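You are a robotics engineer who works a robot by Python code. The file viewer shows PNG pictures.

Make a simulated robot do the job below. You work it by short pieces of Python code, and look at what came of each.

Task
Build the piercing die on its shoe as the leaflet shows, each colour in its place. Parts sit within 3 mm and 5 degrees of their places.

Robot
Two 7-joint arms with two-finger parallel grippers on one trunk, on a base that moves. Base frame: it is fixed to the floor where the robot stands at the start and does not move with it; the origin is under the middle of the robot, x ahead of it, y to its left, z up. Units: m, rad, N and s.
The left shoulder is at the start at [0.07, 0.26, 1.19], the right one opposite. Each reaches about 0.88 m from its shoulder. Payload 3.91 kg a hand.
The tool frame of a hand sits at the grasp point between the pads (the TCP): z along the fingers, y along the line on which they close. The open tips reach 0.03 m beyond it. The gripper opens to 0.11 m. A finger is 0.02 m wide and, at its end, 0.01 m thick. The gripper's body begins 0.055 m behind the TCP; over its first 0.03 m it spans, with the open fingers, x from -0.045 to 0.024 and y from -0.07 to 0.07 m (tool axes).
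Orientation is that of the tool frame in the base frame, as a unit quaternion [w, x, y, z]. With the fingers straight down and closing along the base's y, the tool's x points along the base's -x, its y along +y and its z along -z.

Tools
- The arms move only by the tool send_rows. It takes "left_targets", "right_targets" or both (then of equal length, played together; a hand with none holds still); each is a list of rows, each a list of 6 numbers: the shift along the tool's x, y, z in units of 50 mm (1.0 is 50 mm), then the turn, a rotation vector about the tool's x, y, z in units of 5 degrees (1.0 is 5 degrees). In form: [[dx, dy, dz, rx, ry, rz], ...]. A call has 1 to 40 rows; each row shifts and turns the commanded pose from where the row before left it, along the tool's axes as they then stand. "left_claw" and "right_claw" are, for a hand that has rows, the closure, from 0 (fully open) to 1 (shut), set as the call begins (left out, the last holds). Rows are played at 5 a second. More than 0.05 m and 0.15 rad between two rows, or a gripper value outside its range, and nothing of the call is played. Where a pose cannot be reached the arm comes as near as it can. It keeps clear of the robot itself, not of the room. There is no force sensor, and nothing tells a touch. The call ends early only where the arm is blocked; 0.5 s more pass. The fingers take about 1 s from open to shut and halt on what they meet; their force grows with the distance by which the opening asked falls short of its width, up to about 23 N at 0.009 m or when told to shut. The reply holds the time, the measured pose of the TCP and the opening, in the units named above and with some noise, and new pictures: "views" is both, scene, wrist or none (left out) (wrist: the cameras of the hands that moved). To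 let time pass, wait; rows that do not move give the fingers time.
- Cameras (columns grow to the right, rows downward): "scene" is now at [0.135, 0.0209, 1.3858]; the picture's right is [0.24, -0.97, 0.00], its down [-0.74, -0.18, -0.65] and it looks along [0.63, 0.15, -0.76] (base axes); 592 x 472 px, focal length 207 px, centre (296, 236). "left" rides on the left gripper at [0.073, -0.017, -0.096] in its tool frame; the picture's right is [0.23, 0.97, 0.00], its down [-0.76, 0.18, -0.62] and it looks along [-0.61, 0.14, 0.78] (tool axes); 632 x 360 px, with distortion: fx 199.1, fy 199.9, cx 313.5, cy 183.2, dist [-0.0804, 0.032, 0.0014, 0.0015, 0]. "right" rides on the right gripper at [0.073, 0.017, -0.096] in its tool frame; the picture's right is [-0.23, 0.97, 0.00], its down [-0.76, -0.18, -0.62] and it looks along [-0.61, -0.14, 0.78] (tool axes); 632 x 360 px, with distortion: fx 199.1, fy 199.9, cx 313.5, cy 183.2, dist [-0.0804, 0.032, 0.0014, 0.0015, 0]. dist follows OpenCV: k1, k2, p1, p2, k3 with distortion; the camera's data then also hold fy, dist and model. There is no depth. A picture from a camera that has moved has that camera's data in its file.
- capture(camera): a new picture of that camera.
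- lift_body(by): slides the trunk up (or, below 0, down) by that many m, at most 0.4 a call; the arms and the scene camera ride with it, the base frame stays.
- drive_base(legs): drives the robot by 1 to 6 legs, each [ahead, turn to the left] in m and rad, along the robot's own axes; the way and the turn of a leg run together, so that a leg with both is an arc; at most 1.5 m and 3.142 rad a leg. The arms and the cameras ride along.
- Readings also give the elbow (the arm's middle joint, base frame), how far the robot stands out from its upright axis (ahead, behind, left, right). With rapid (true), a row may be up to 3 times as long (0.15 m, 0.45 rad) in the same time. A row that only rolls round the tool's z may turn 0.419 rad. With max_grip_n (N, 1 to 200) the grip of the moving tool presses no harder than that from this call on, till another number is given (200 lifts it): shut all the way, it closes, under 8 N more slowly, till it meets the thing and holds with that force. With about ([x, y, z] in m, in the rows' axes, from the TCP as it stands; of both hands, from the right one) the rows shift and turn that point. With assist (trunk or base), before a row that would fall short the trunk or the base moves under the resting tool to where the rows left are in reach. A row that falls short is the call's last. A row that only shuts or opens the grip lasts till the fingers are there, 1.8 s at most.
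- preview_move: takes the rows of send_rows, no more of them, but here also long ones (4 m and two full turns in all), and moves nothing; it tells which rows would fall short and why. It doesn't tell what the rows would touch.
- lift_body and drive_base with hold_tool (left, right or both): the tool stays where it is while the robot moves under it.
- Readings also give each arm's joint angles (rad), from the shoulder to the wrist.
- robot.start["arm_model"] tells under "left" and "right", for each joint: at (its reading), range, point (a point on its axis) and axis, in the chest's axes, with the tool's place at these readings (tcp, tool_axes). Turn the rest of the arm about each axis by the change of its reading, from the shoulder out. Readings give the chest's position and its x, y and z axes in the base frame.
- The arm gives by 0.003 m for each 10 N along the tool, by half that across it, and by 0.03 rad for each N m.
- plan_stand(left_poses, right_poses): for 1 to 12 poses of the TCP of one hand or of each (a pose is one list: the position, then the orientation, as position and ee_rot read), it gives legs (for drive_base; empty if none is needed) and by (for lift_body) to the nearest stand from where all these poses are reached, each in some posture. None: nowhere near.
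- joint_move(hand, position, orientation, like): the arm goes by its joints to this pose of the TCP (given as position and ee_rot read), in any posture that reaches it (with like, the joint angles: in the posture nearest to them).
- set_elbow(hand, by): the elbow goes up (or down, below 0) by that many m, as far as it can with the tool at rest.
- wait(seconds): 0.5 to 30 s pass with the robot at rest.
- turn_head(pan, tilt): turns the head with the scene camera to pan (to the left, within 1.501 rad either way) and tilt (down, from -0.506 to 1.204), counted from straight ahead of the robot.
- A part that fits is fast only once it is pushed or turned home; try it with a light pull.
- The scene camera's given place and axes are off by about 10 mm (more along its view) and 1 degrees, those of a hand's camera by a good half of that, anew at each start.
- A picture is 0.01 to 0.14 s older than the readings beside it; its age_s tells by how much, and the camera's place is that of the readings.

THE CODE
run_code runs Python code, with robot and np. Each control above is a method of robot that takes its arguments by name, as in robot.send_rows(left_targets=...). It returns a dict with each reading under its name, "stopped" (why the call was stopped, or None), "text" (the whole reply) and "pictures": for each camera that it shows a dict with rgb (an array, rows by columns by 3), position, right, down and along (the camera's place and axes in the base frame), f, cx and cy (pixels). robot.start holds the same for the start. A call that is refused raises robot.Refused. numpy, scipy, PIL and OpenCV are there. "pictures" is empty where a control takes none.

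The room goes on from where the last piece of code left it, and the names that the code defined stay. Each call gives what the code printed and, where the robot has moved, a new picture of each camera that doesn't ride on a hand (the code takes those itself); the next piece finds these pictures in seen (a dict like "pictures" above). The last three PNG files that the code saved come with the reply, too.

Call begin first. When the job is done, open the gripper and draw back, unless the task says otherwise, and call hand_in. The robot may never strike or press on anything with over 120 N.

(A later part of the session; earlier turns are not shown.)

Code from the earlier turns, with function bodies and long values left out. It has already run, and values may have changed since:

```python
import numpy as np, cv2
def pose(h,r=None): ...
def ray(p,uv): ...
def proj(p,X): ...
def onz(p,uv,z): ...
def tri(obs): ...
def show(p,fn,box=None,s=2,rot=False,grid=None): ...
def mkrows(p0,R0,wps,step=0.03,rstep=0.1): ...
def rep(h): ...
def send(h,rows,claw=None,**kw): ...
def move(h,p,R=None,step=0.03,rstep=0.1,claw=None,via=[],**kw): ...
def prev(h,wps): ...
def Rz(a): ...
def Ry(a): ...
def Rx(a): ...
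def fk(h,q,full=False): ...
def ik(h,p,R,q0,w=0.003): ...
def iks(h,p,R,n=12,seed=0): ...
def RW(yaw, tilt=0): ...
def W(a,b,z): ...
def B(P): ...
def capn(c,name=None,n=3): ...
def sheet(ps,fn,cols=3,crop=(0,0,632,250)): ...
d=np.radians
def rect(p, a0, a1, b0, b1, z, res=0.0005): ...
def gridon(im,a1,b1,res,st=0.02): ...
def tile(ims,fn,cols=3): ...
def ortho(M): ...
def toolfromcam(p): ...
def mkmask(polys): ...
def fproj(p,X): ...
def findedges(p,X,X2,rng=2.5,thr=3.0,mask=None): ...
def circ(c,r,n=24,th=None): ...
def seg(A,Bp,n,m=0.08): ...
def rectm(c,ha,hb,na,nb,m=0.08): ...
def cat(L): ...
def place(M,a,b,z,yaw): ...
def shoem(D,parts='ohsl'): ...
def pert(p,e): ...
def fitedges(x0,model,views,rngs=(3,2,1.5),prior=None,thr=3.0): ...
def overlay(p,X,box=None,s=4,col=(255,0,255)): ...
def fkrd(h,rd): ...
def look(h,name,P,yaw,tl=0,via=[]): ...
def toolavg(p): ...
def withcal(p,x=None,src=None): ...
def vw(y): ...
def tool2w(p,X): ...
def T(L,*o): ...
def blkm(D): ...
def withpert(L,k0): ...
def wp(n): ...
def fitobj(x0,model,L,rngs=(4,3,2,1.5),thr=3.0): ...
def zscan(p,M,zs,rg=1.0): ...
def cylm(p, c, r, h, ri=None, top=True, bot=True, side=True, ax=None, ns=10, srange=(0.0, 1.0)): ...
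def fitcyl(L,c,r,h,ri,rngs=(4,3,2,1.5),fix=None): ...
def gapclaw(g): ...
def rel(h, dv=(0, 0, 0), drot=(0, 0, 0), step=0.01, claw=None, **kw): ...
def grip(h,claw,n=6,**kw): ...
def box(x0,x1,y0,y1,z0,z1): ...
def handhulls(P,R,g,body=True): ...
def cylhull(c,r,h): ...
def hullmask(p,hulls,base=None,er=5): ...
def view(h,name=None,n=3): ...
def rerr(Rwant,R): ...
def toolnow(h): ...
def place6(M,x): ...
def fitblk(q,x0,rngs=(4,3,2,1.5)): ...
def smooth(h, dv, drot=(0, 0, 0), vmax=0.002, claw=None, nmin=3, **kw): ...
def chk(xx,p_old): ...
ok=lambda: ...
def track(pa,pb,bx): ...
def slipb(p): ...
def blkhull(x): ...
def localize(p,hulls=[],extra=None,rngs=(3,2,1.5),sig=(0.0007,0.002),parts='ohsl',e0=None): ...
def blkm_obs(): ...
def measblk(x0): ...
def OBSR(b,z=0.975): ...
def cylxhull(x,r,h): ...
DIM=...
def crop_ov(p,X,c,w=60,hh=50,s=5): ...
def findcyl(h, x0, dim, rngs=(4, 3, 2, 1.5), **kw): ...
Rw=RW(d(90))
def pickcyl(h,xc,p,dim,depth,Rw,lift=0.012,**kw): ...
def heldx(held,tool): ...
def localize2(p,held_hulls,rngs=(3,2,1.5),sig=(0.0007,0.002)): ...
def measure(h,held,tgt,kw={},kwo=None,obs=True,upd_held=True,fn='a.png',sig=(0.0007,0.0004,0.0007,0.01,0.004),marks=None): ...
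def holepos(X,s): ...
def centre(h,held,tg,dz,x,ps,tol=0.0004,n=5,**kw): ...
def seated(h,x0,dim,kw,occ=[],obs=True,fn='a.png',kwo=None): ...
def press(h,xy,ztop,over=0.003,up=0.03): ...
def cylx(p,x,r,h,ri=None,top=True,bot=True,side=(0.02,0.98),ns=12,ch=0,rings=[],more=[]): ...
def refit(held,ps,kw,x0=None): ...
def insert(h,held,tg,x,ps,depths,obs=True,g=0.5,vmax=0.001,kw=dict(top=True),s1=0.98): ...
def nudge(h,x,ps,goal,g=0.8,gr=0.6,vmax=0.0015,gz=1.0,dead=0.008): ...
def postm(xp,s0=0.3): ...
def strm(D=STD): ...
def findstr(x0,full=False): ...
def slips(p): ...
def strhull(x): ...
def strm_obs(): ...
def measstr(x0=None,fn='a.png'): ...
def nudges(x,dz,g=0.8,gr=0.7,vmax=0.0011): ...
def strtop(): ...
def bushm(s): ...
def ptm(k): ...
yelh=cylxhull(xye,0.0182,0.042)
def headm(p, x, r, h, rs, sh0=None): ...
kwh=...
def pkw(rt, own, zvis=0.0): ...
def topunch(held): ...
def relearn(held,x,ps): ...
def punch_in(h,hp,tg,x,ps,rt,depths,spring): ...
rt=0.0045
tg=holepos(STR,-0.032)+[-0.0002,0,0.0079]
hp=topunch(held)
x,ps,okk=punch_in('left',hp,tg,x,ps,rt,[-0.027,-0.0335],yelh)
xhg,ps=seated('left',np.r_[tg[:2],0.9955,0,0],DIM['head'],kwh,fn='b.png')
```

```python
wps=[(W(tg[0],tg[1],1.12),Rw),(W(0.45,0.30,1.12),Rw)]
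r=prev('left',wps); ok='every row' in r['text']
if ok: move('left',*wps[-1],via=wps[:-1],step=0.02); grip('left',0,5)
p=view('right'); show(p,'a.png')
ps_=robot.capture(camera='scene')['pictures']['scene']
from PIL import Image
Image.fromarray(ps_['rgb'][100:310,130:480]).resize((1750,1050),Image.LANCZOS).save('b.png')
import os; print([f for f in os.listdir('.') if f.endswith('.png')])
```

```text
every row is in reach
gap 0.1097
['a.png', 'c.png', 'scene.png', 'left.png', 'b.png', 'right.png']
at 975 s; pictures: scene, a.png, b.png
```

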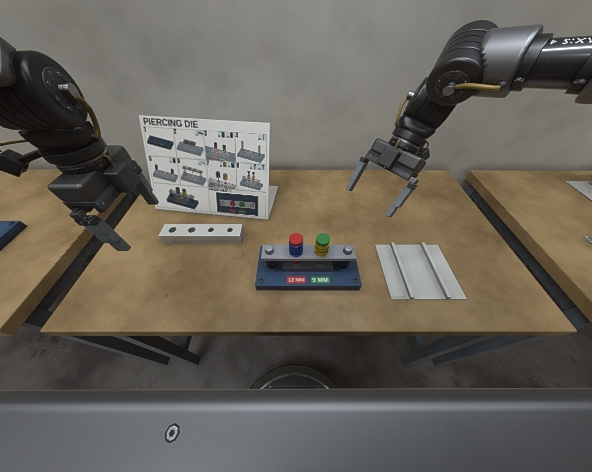

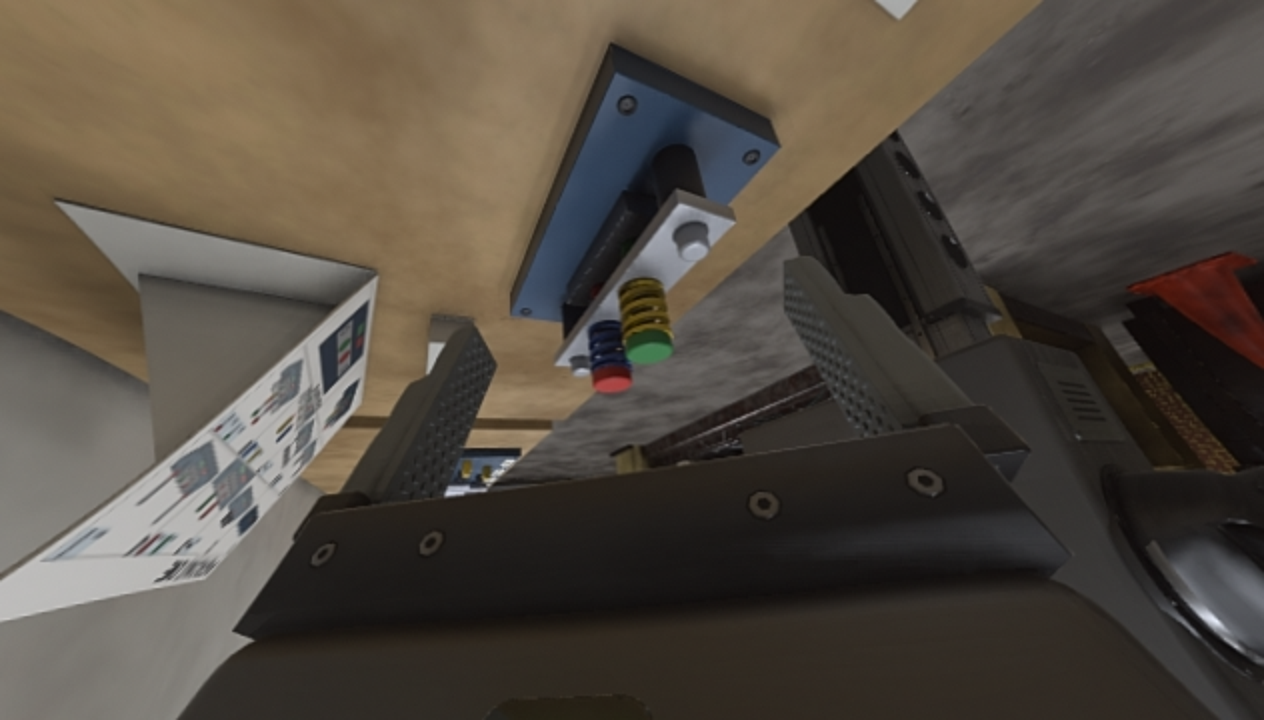

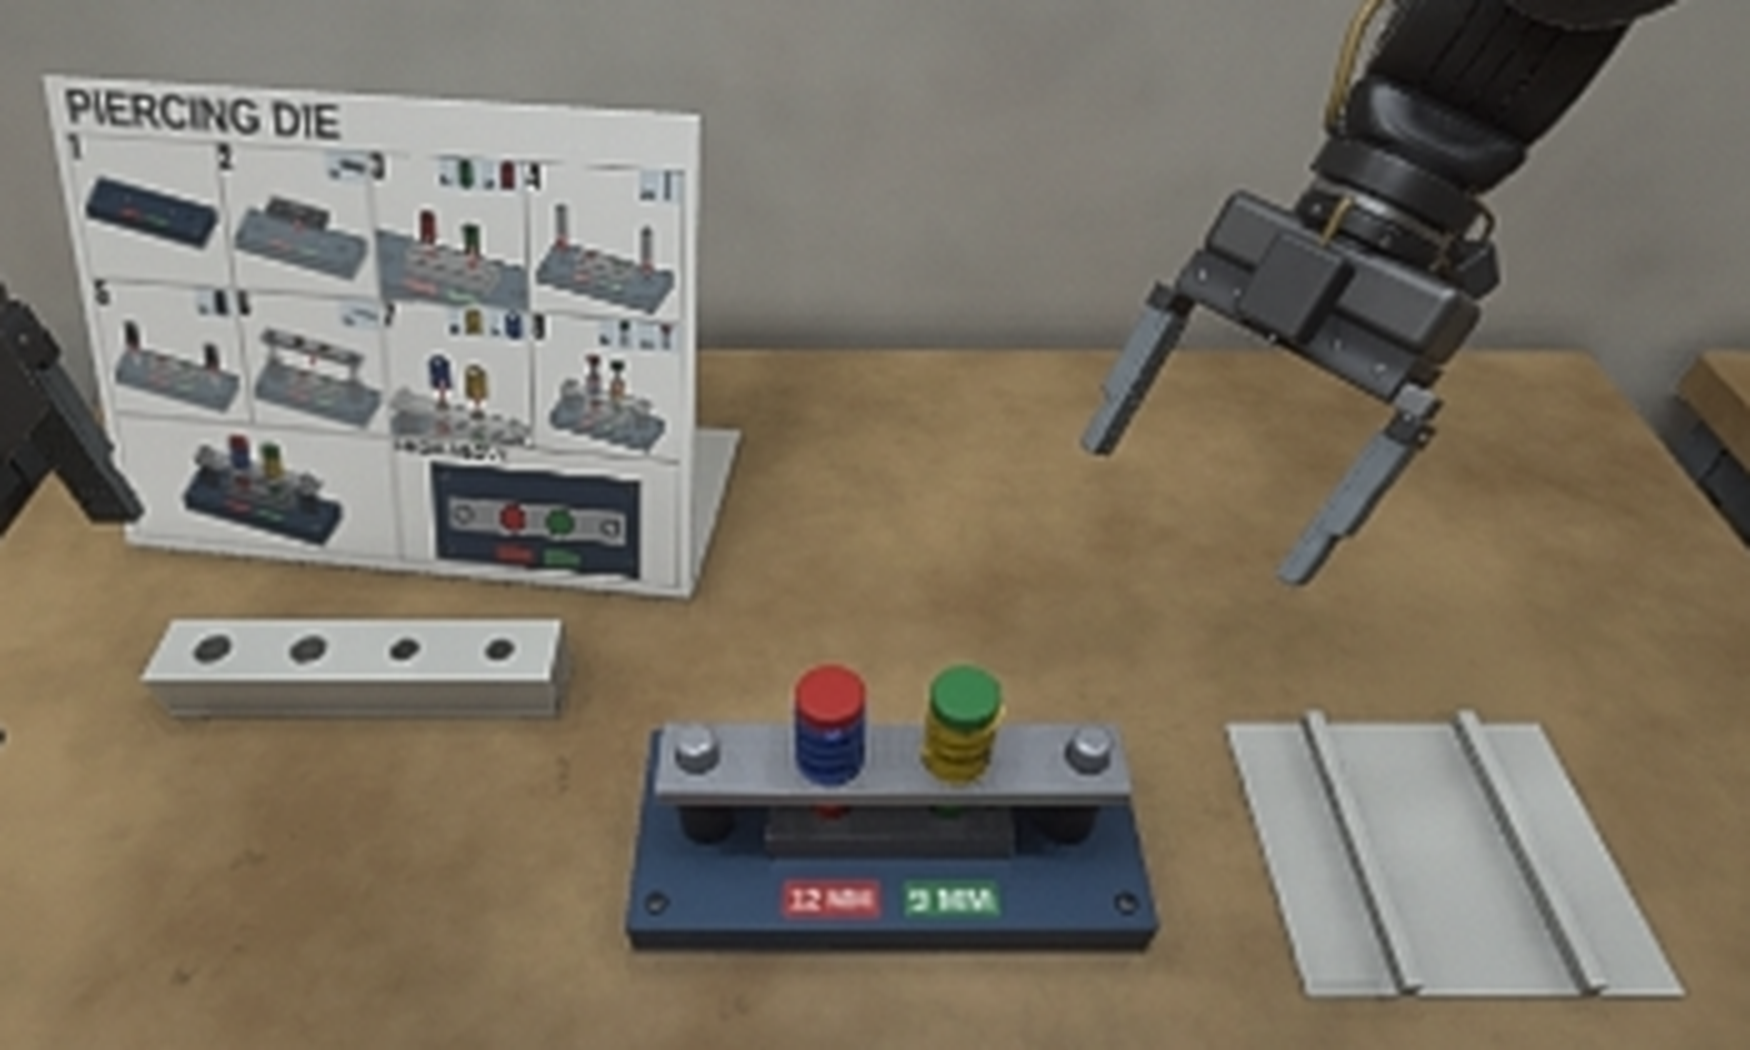

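```python
robot.wait(seconds=5)
xg,_=seated('right',xhg,DIM['head'],kwh,obs=False,fn='a.png')
wps=[(W(0.57,-0.21,1.12),RW(d(-52),d(30))),(W(0.47,-0.35,1.12),RW(d(-52),d(30)))]
r=prev('right',wps); ok='every row' in r['text']
if ok: move('right',*wps[-1],via=wps[:-1],step=0.02,claw=0)
r=robot.wait(seconds=3); print(r['left_finger_gap'],r['right_finger_gap'],B(pose('left')[0]),B(pose('right')[0]))
ps_=robot.capture(camera='scene')['pictures']['scene']
Image.fromarray(ps_['rgb'][210:305,235:385]).resize((1200,760),Image.LANCZOS).save('b.png')
```

```text
loc [(0.24, 242, array([ 0.4, -0.3,  0.3]))]
seated [ 0.4808 -0.0686  0.996   0.0058 -0.0096] off mm [ 0.2 -0.  -0.2  4.3 -6.7] 0.3 46
every row is in reach
0.1097 0.1099 [0.4492 0.3009 1.1205] [ 0.472  -0.3499  1.1185]
at 986 s; pictures: scene, a.png, b.png
```

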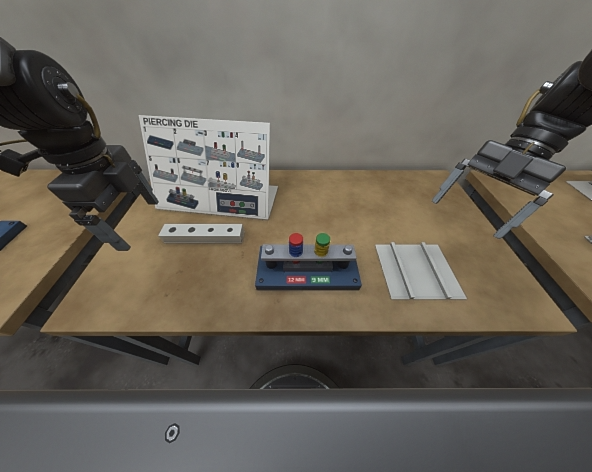

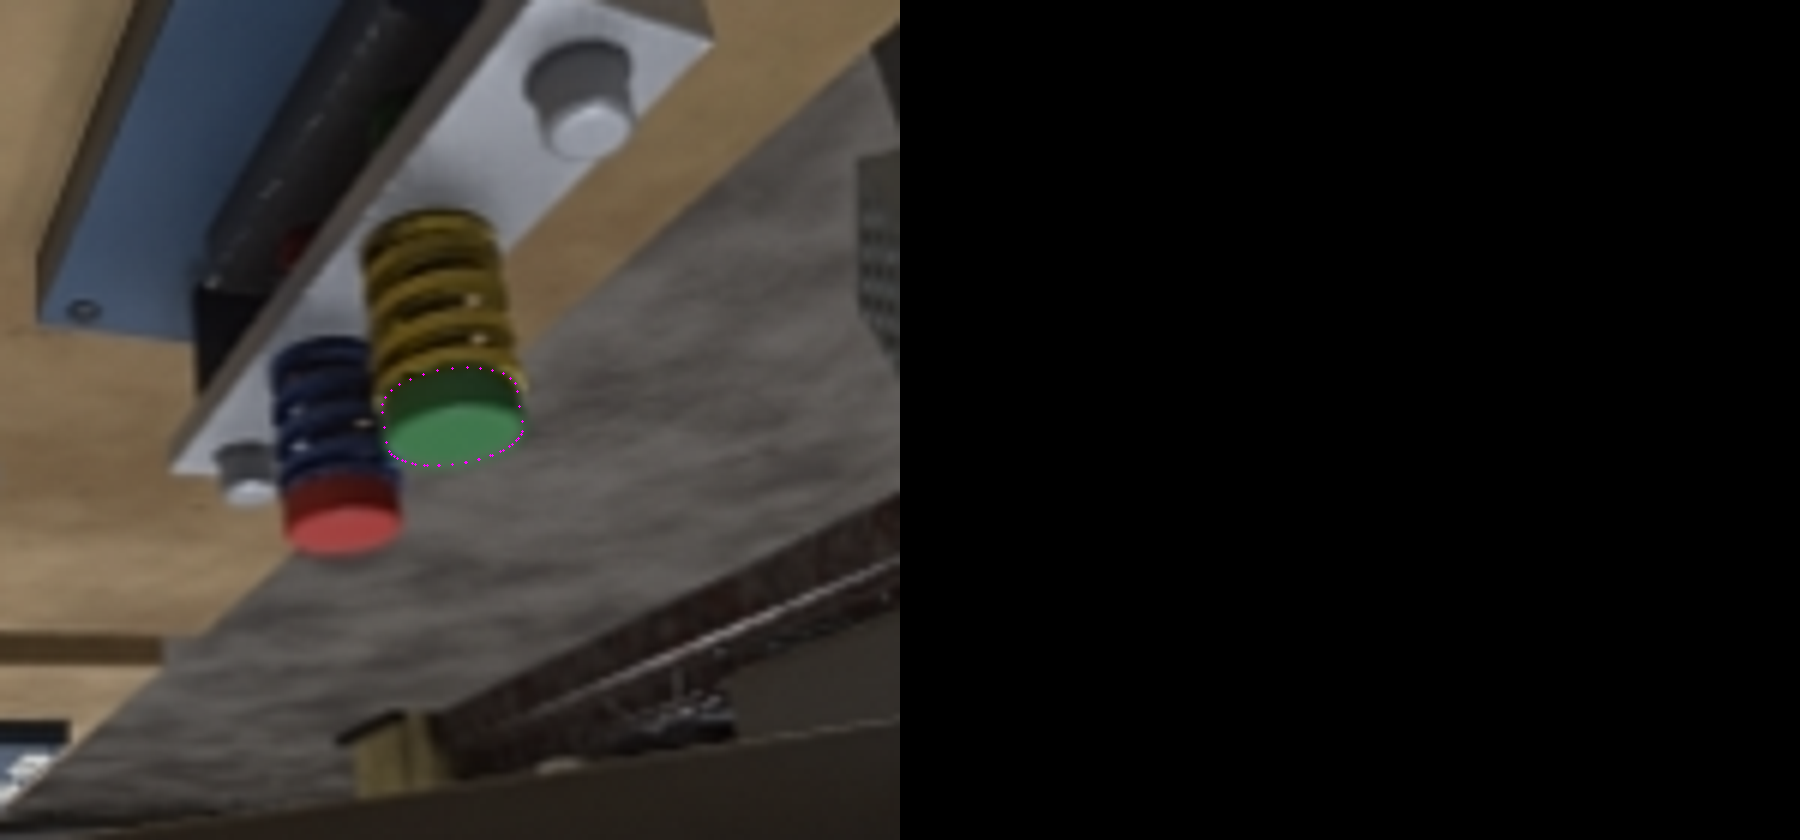

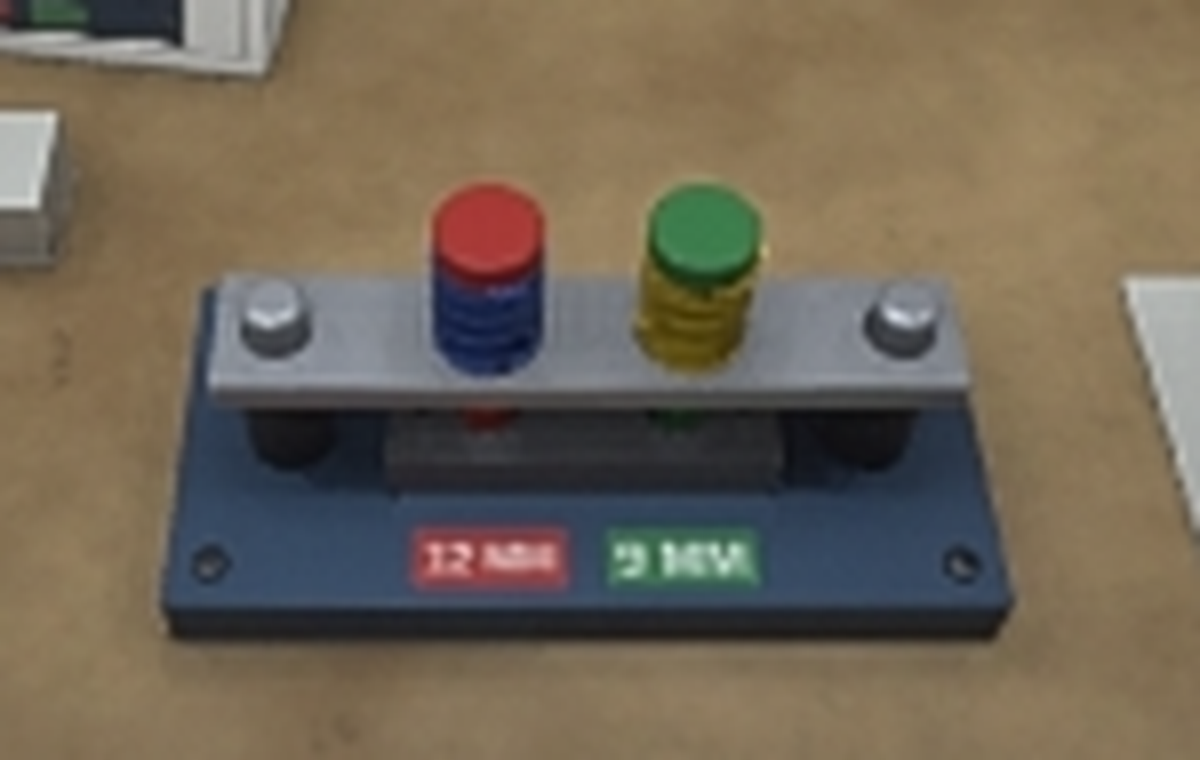

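Request:
hand_in()

```text
Handed in.
```

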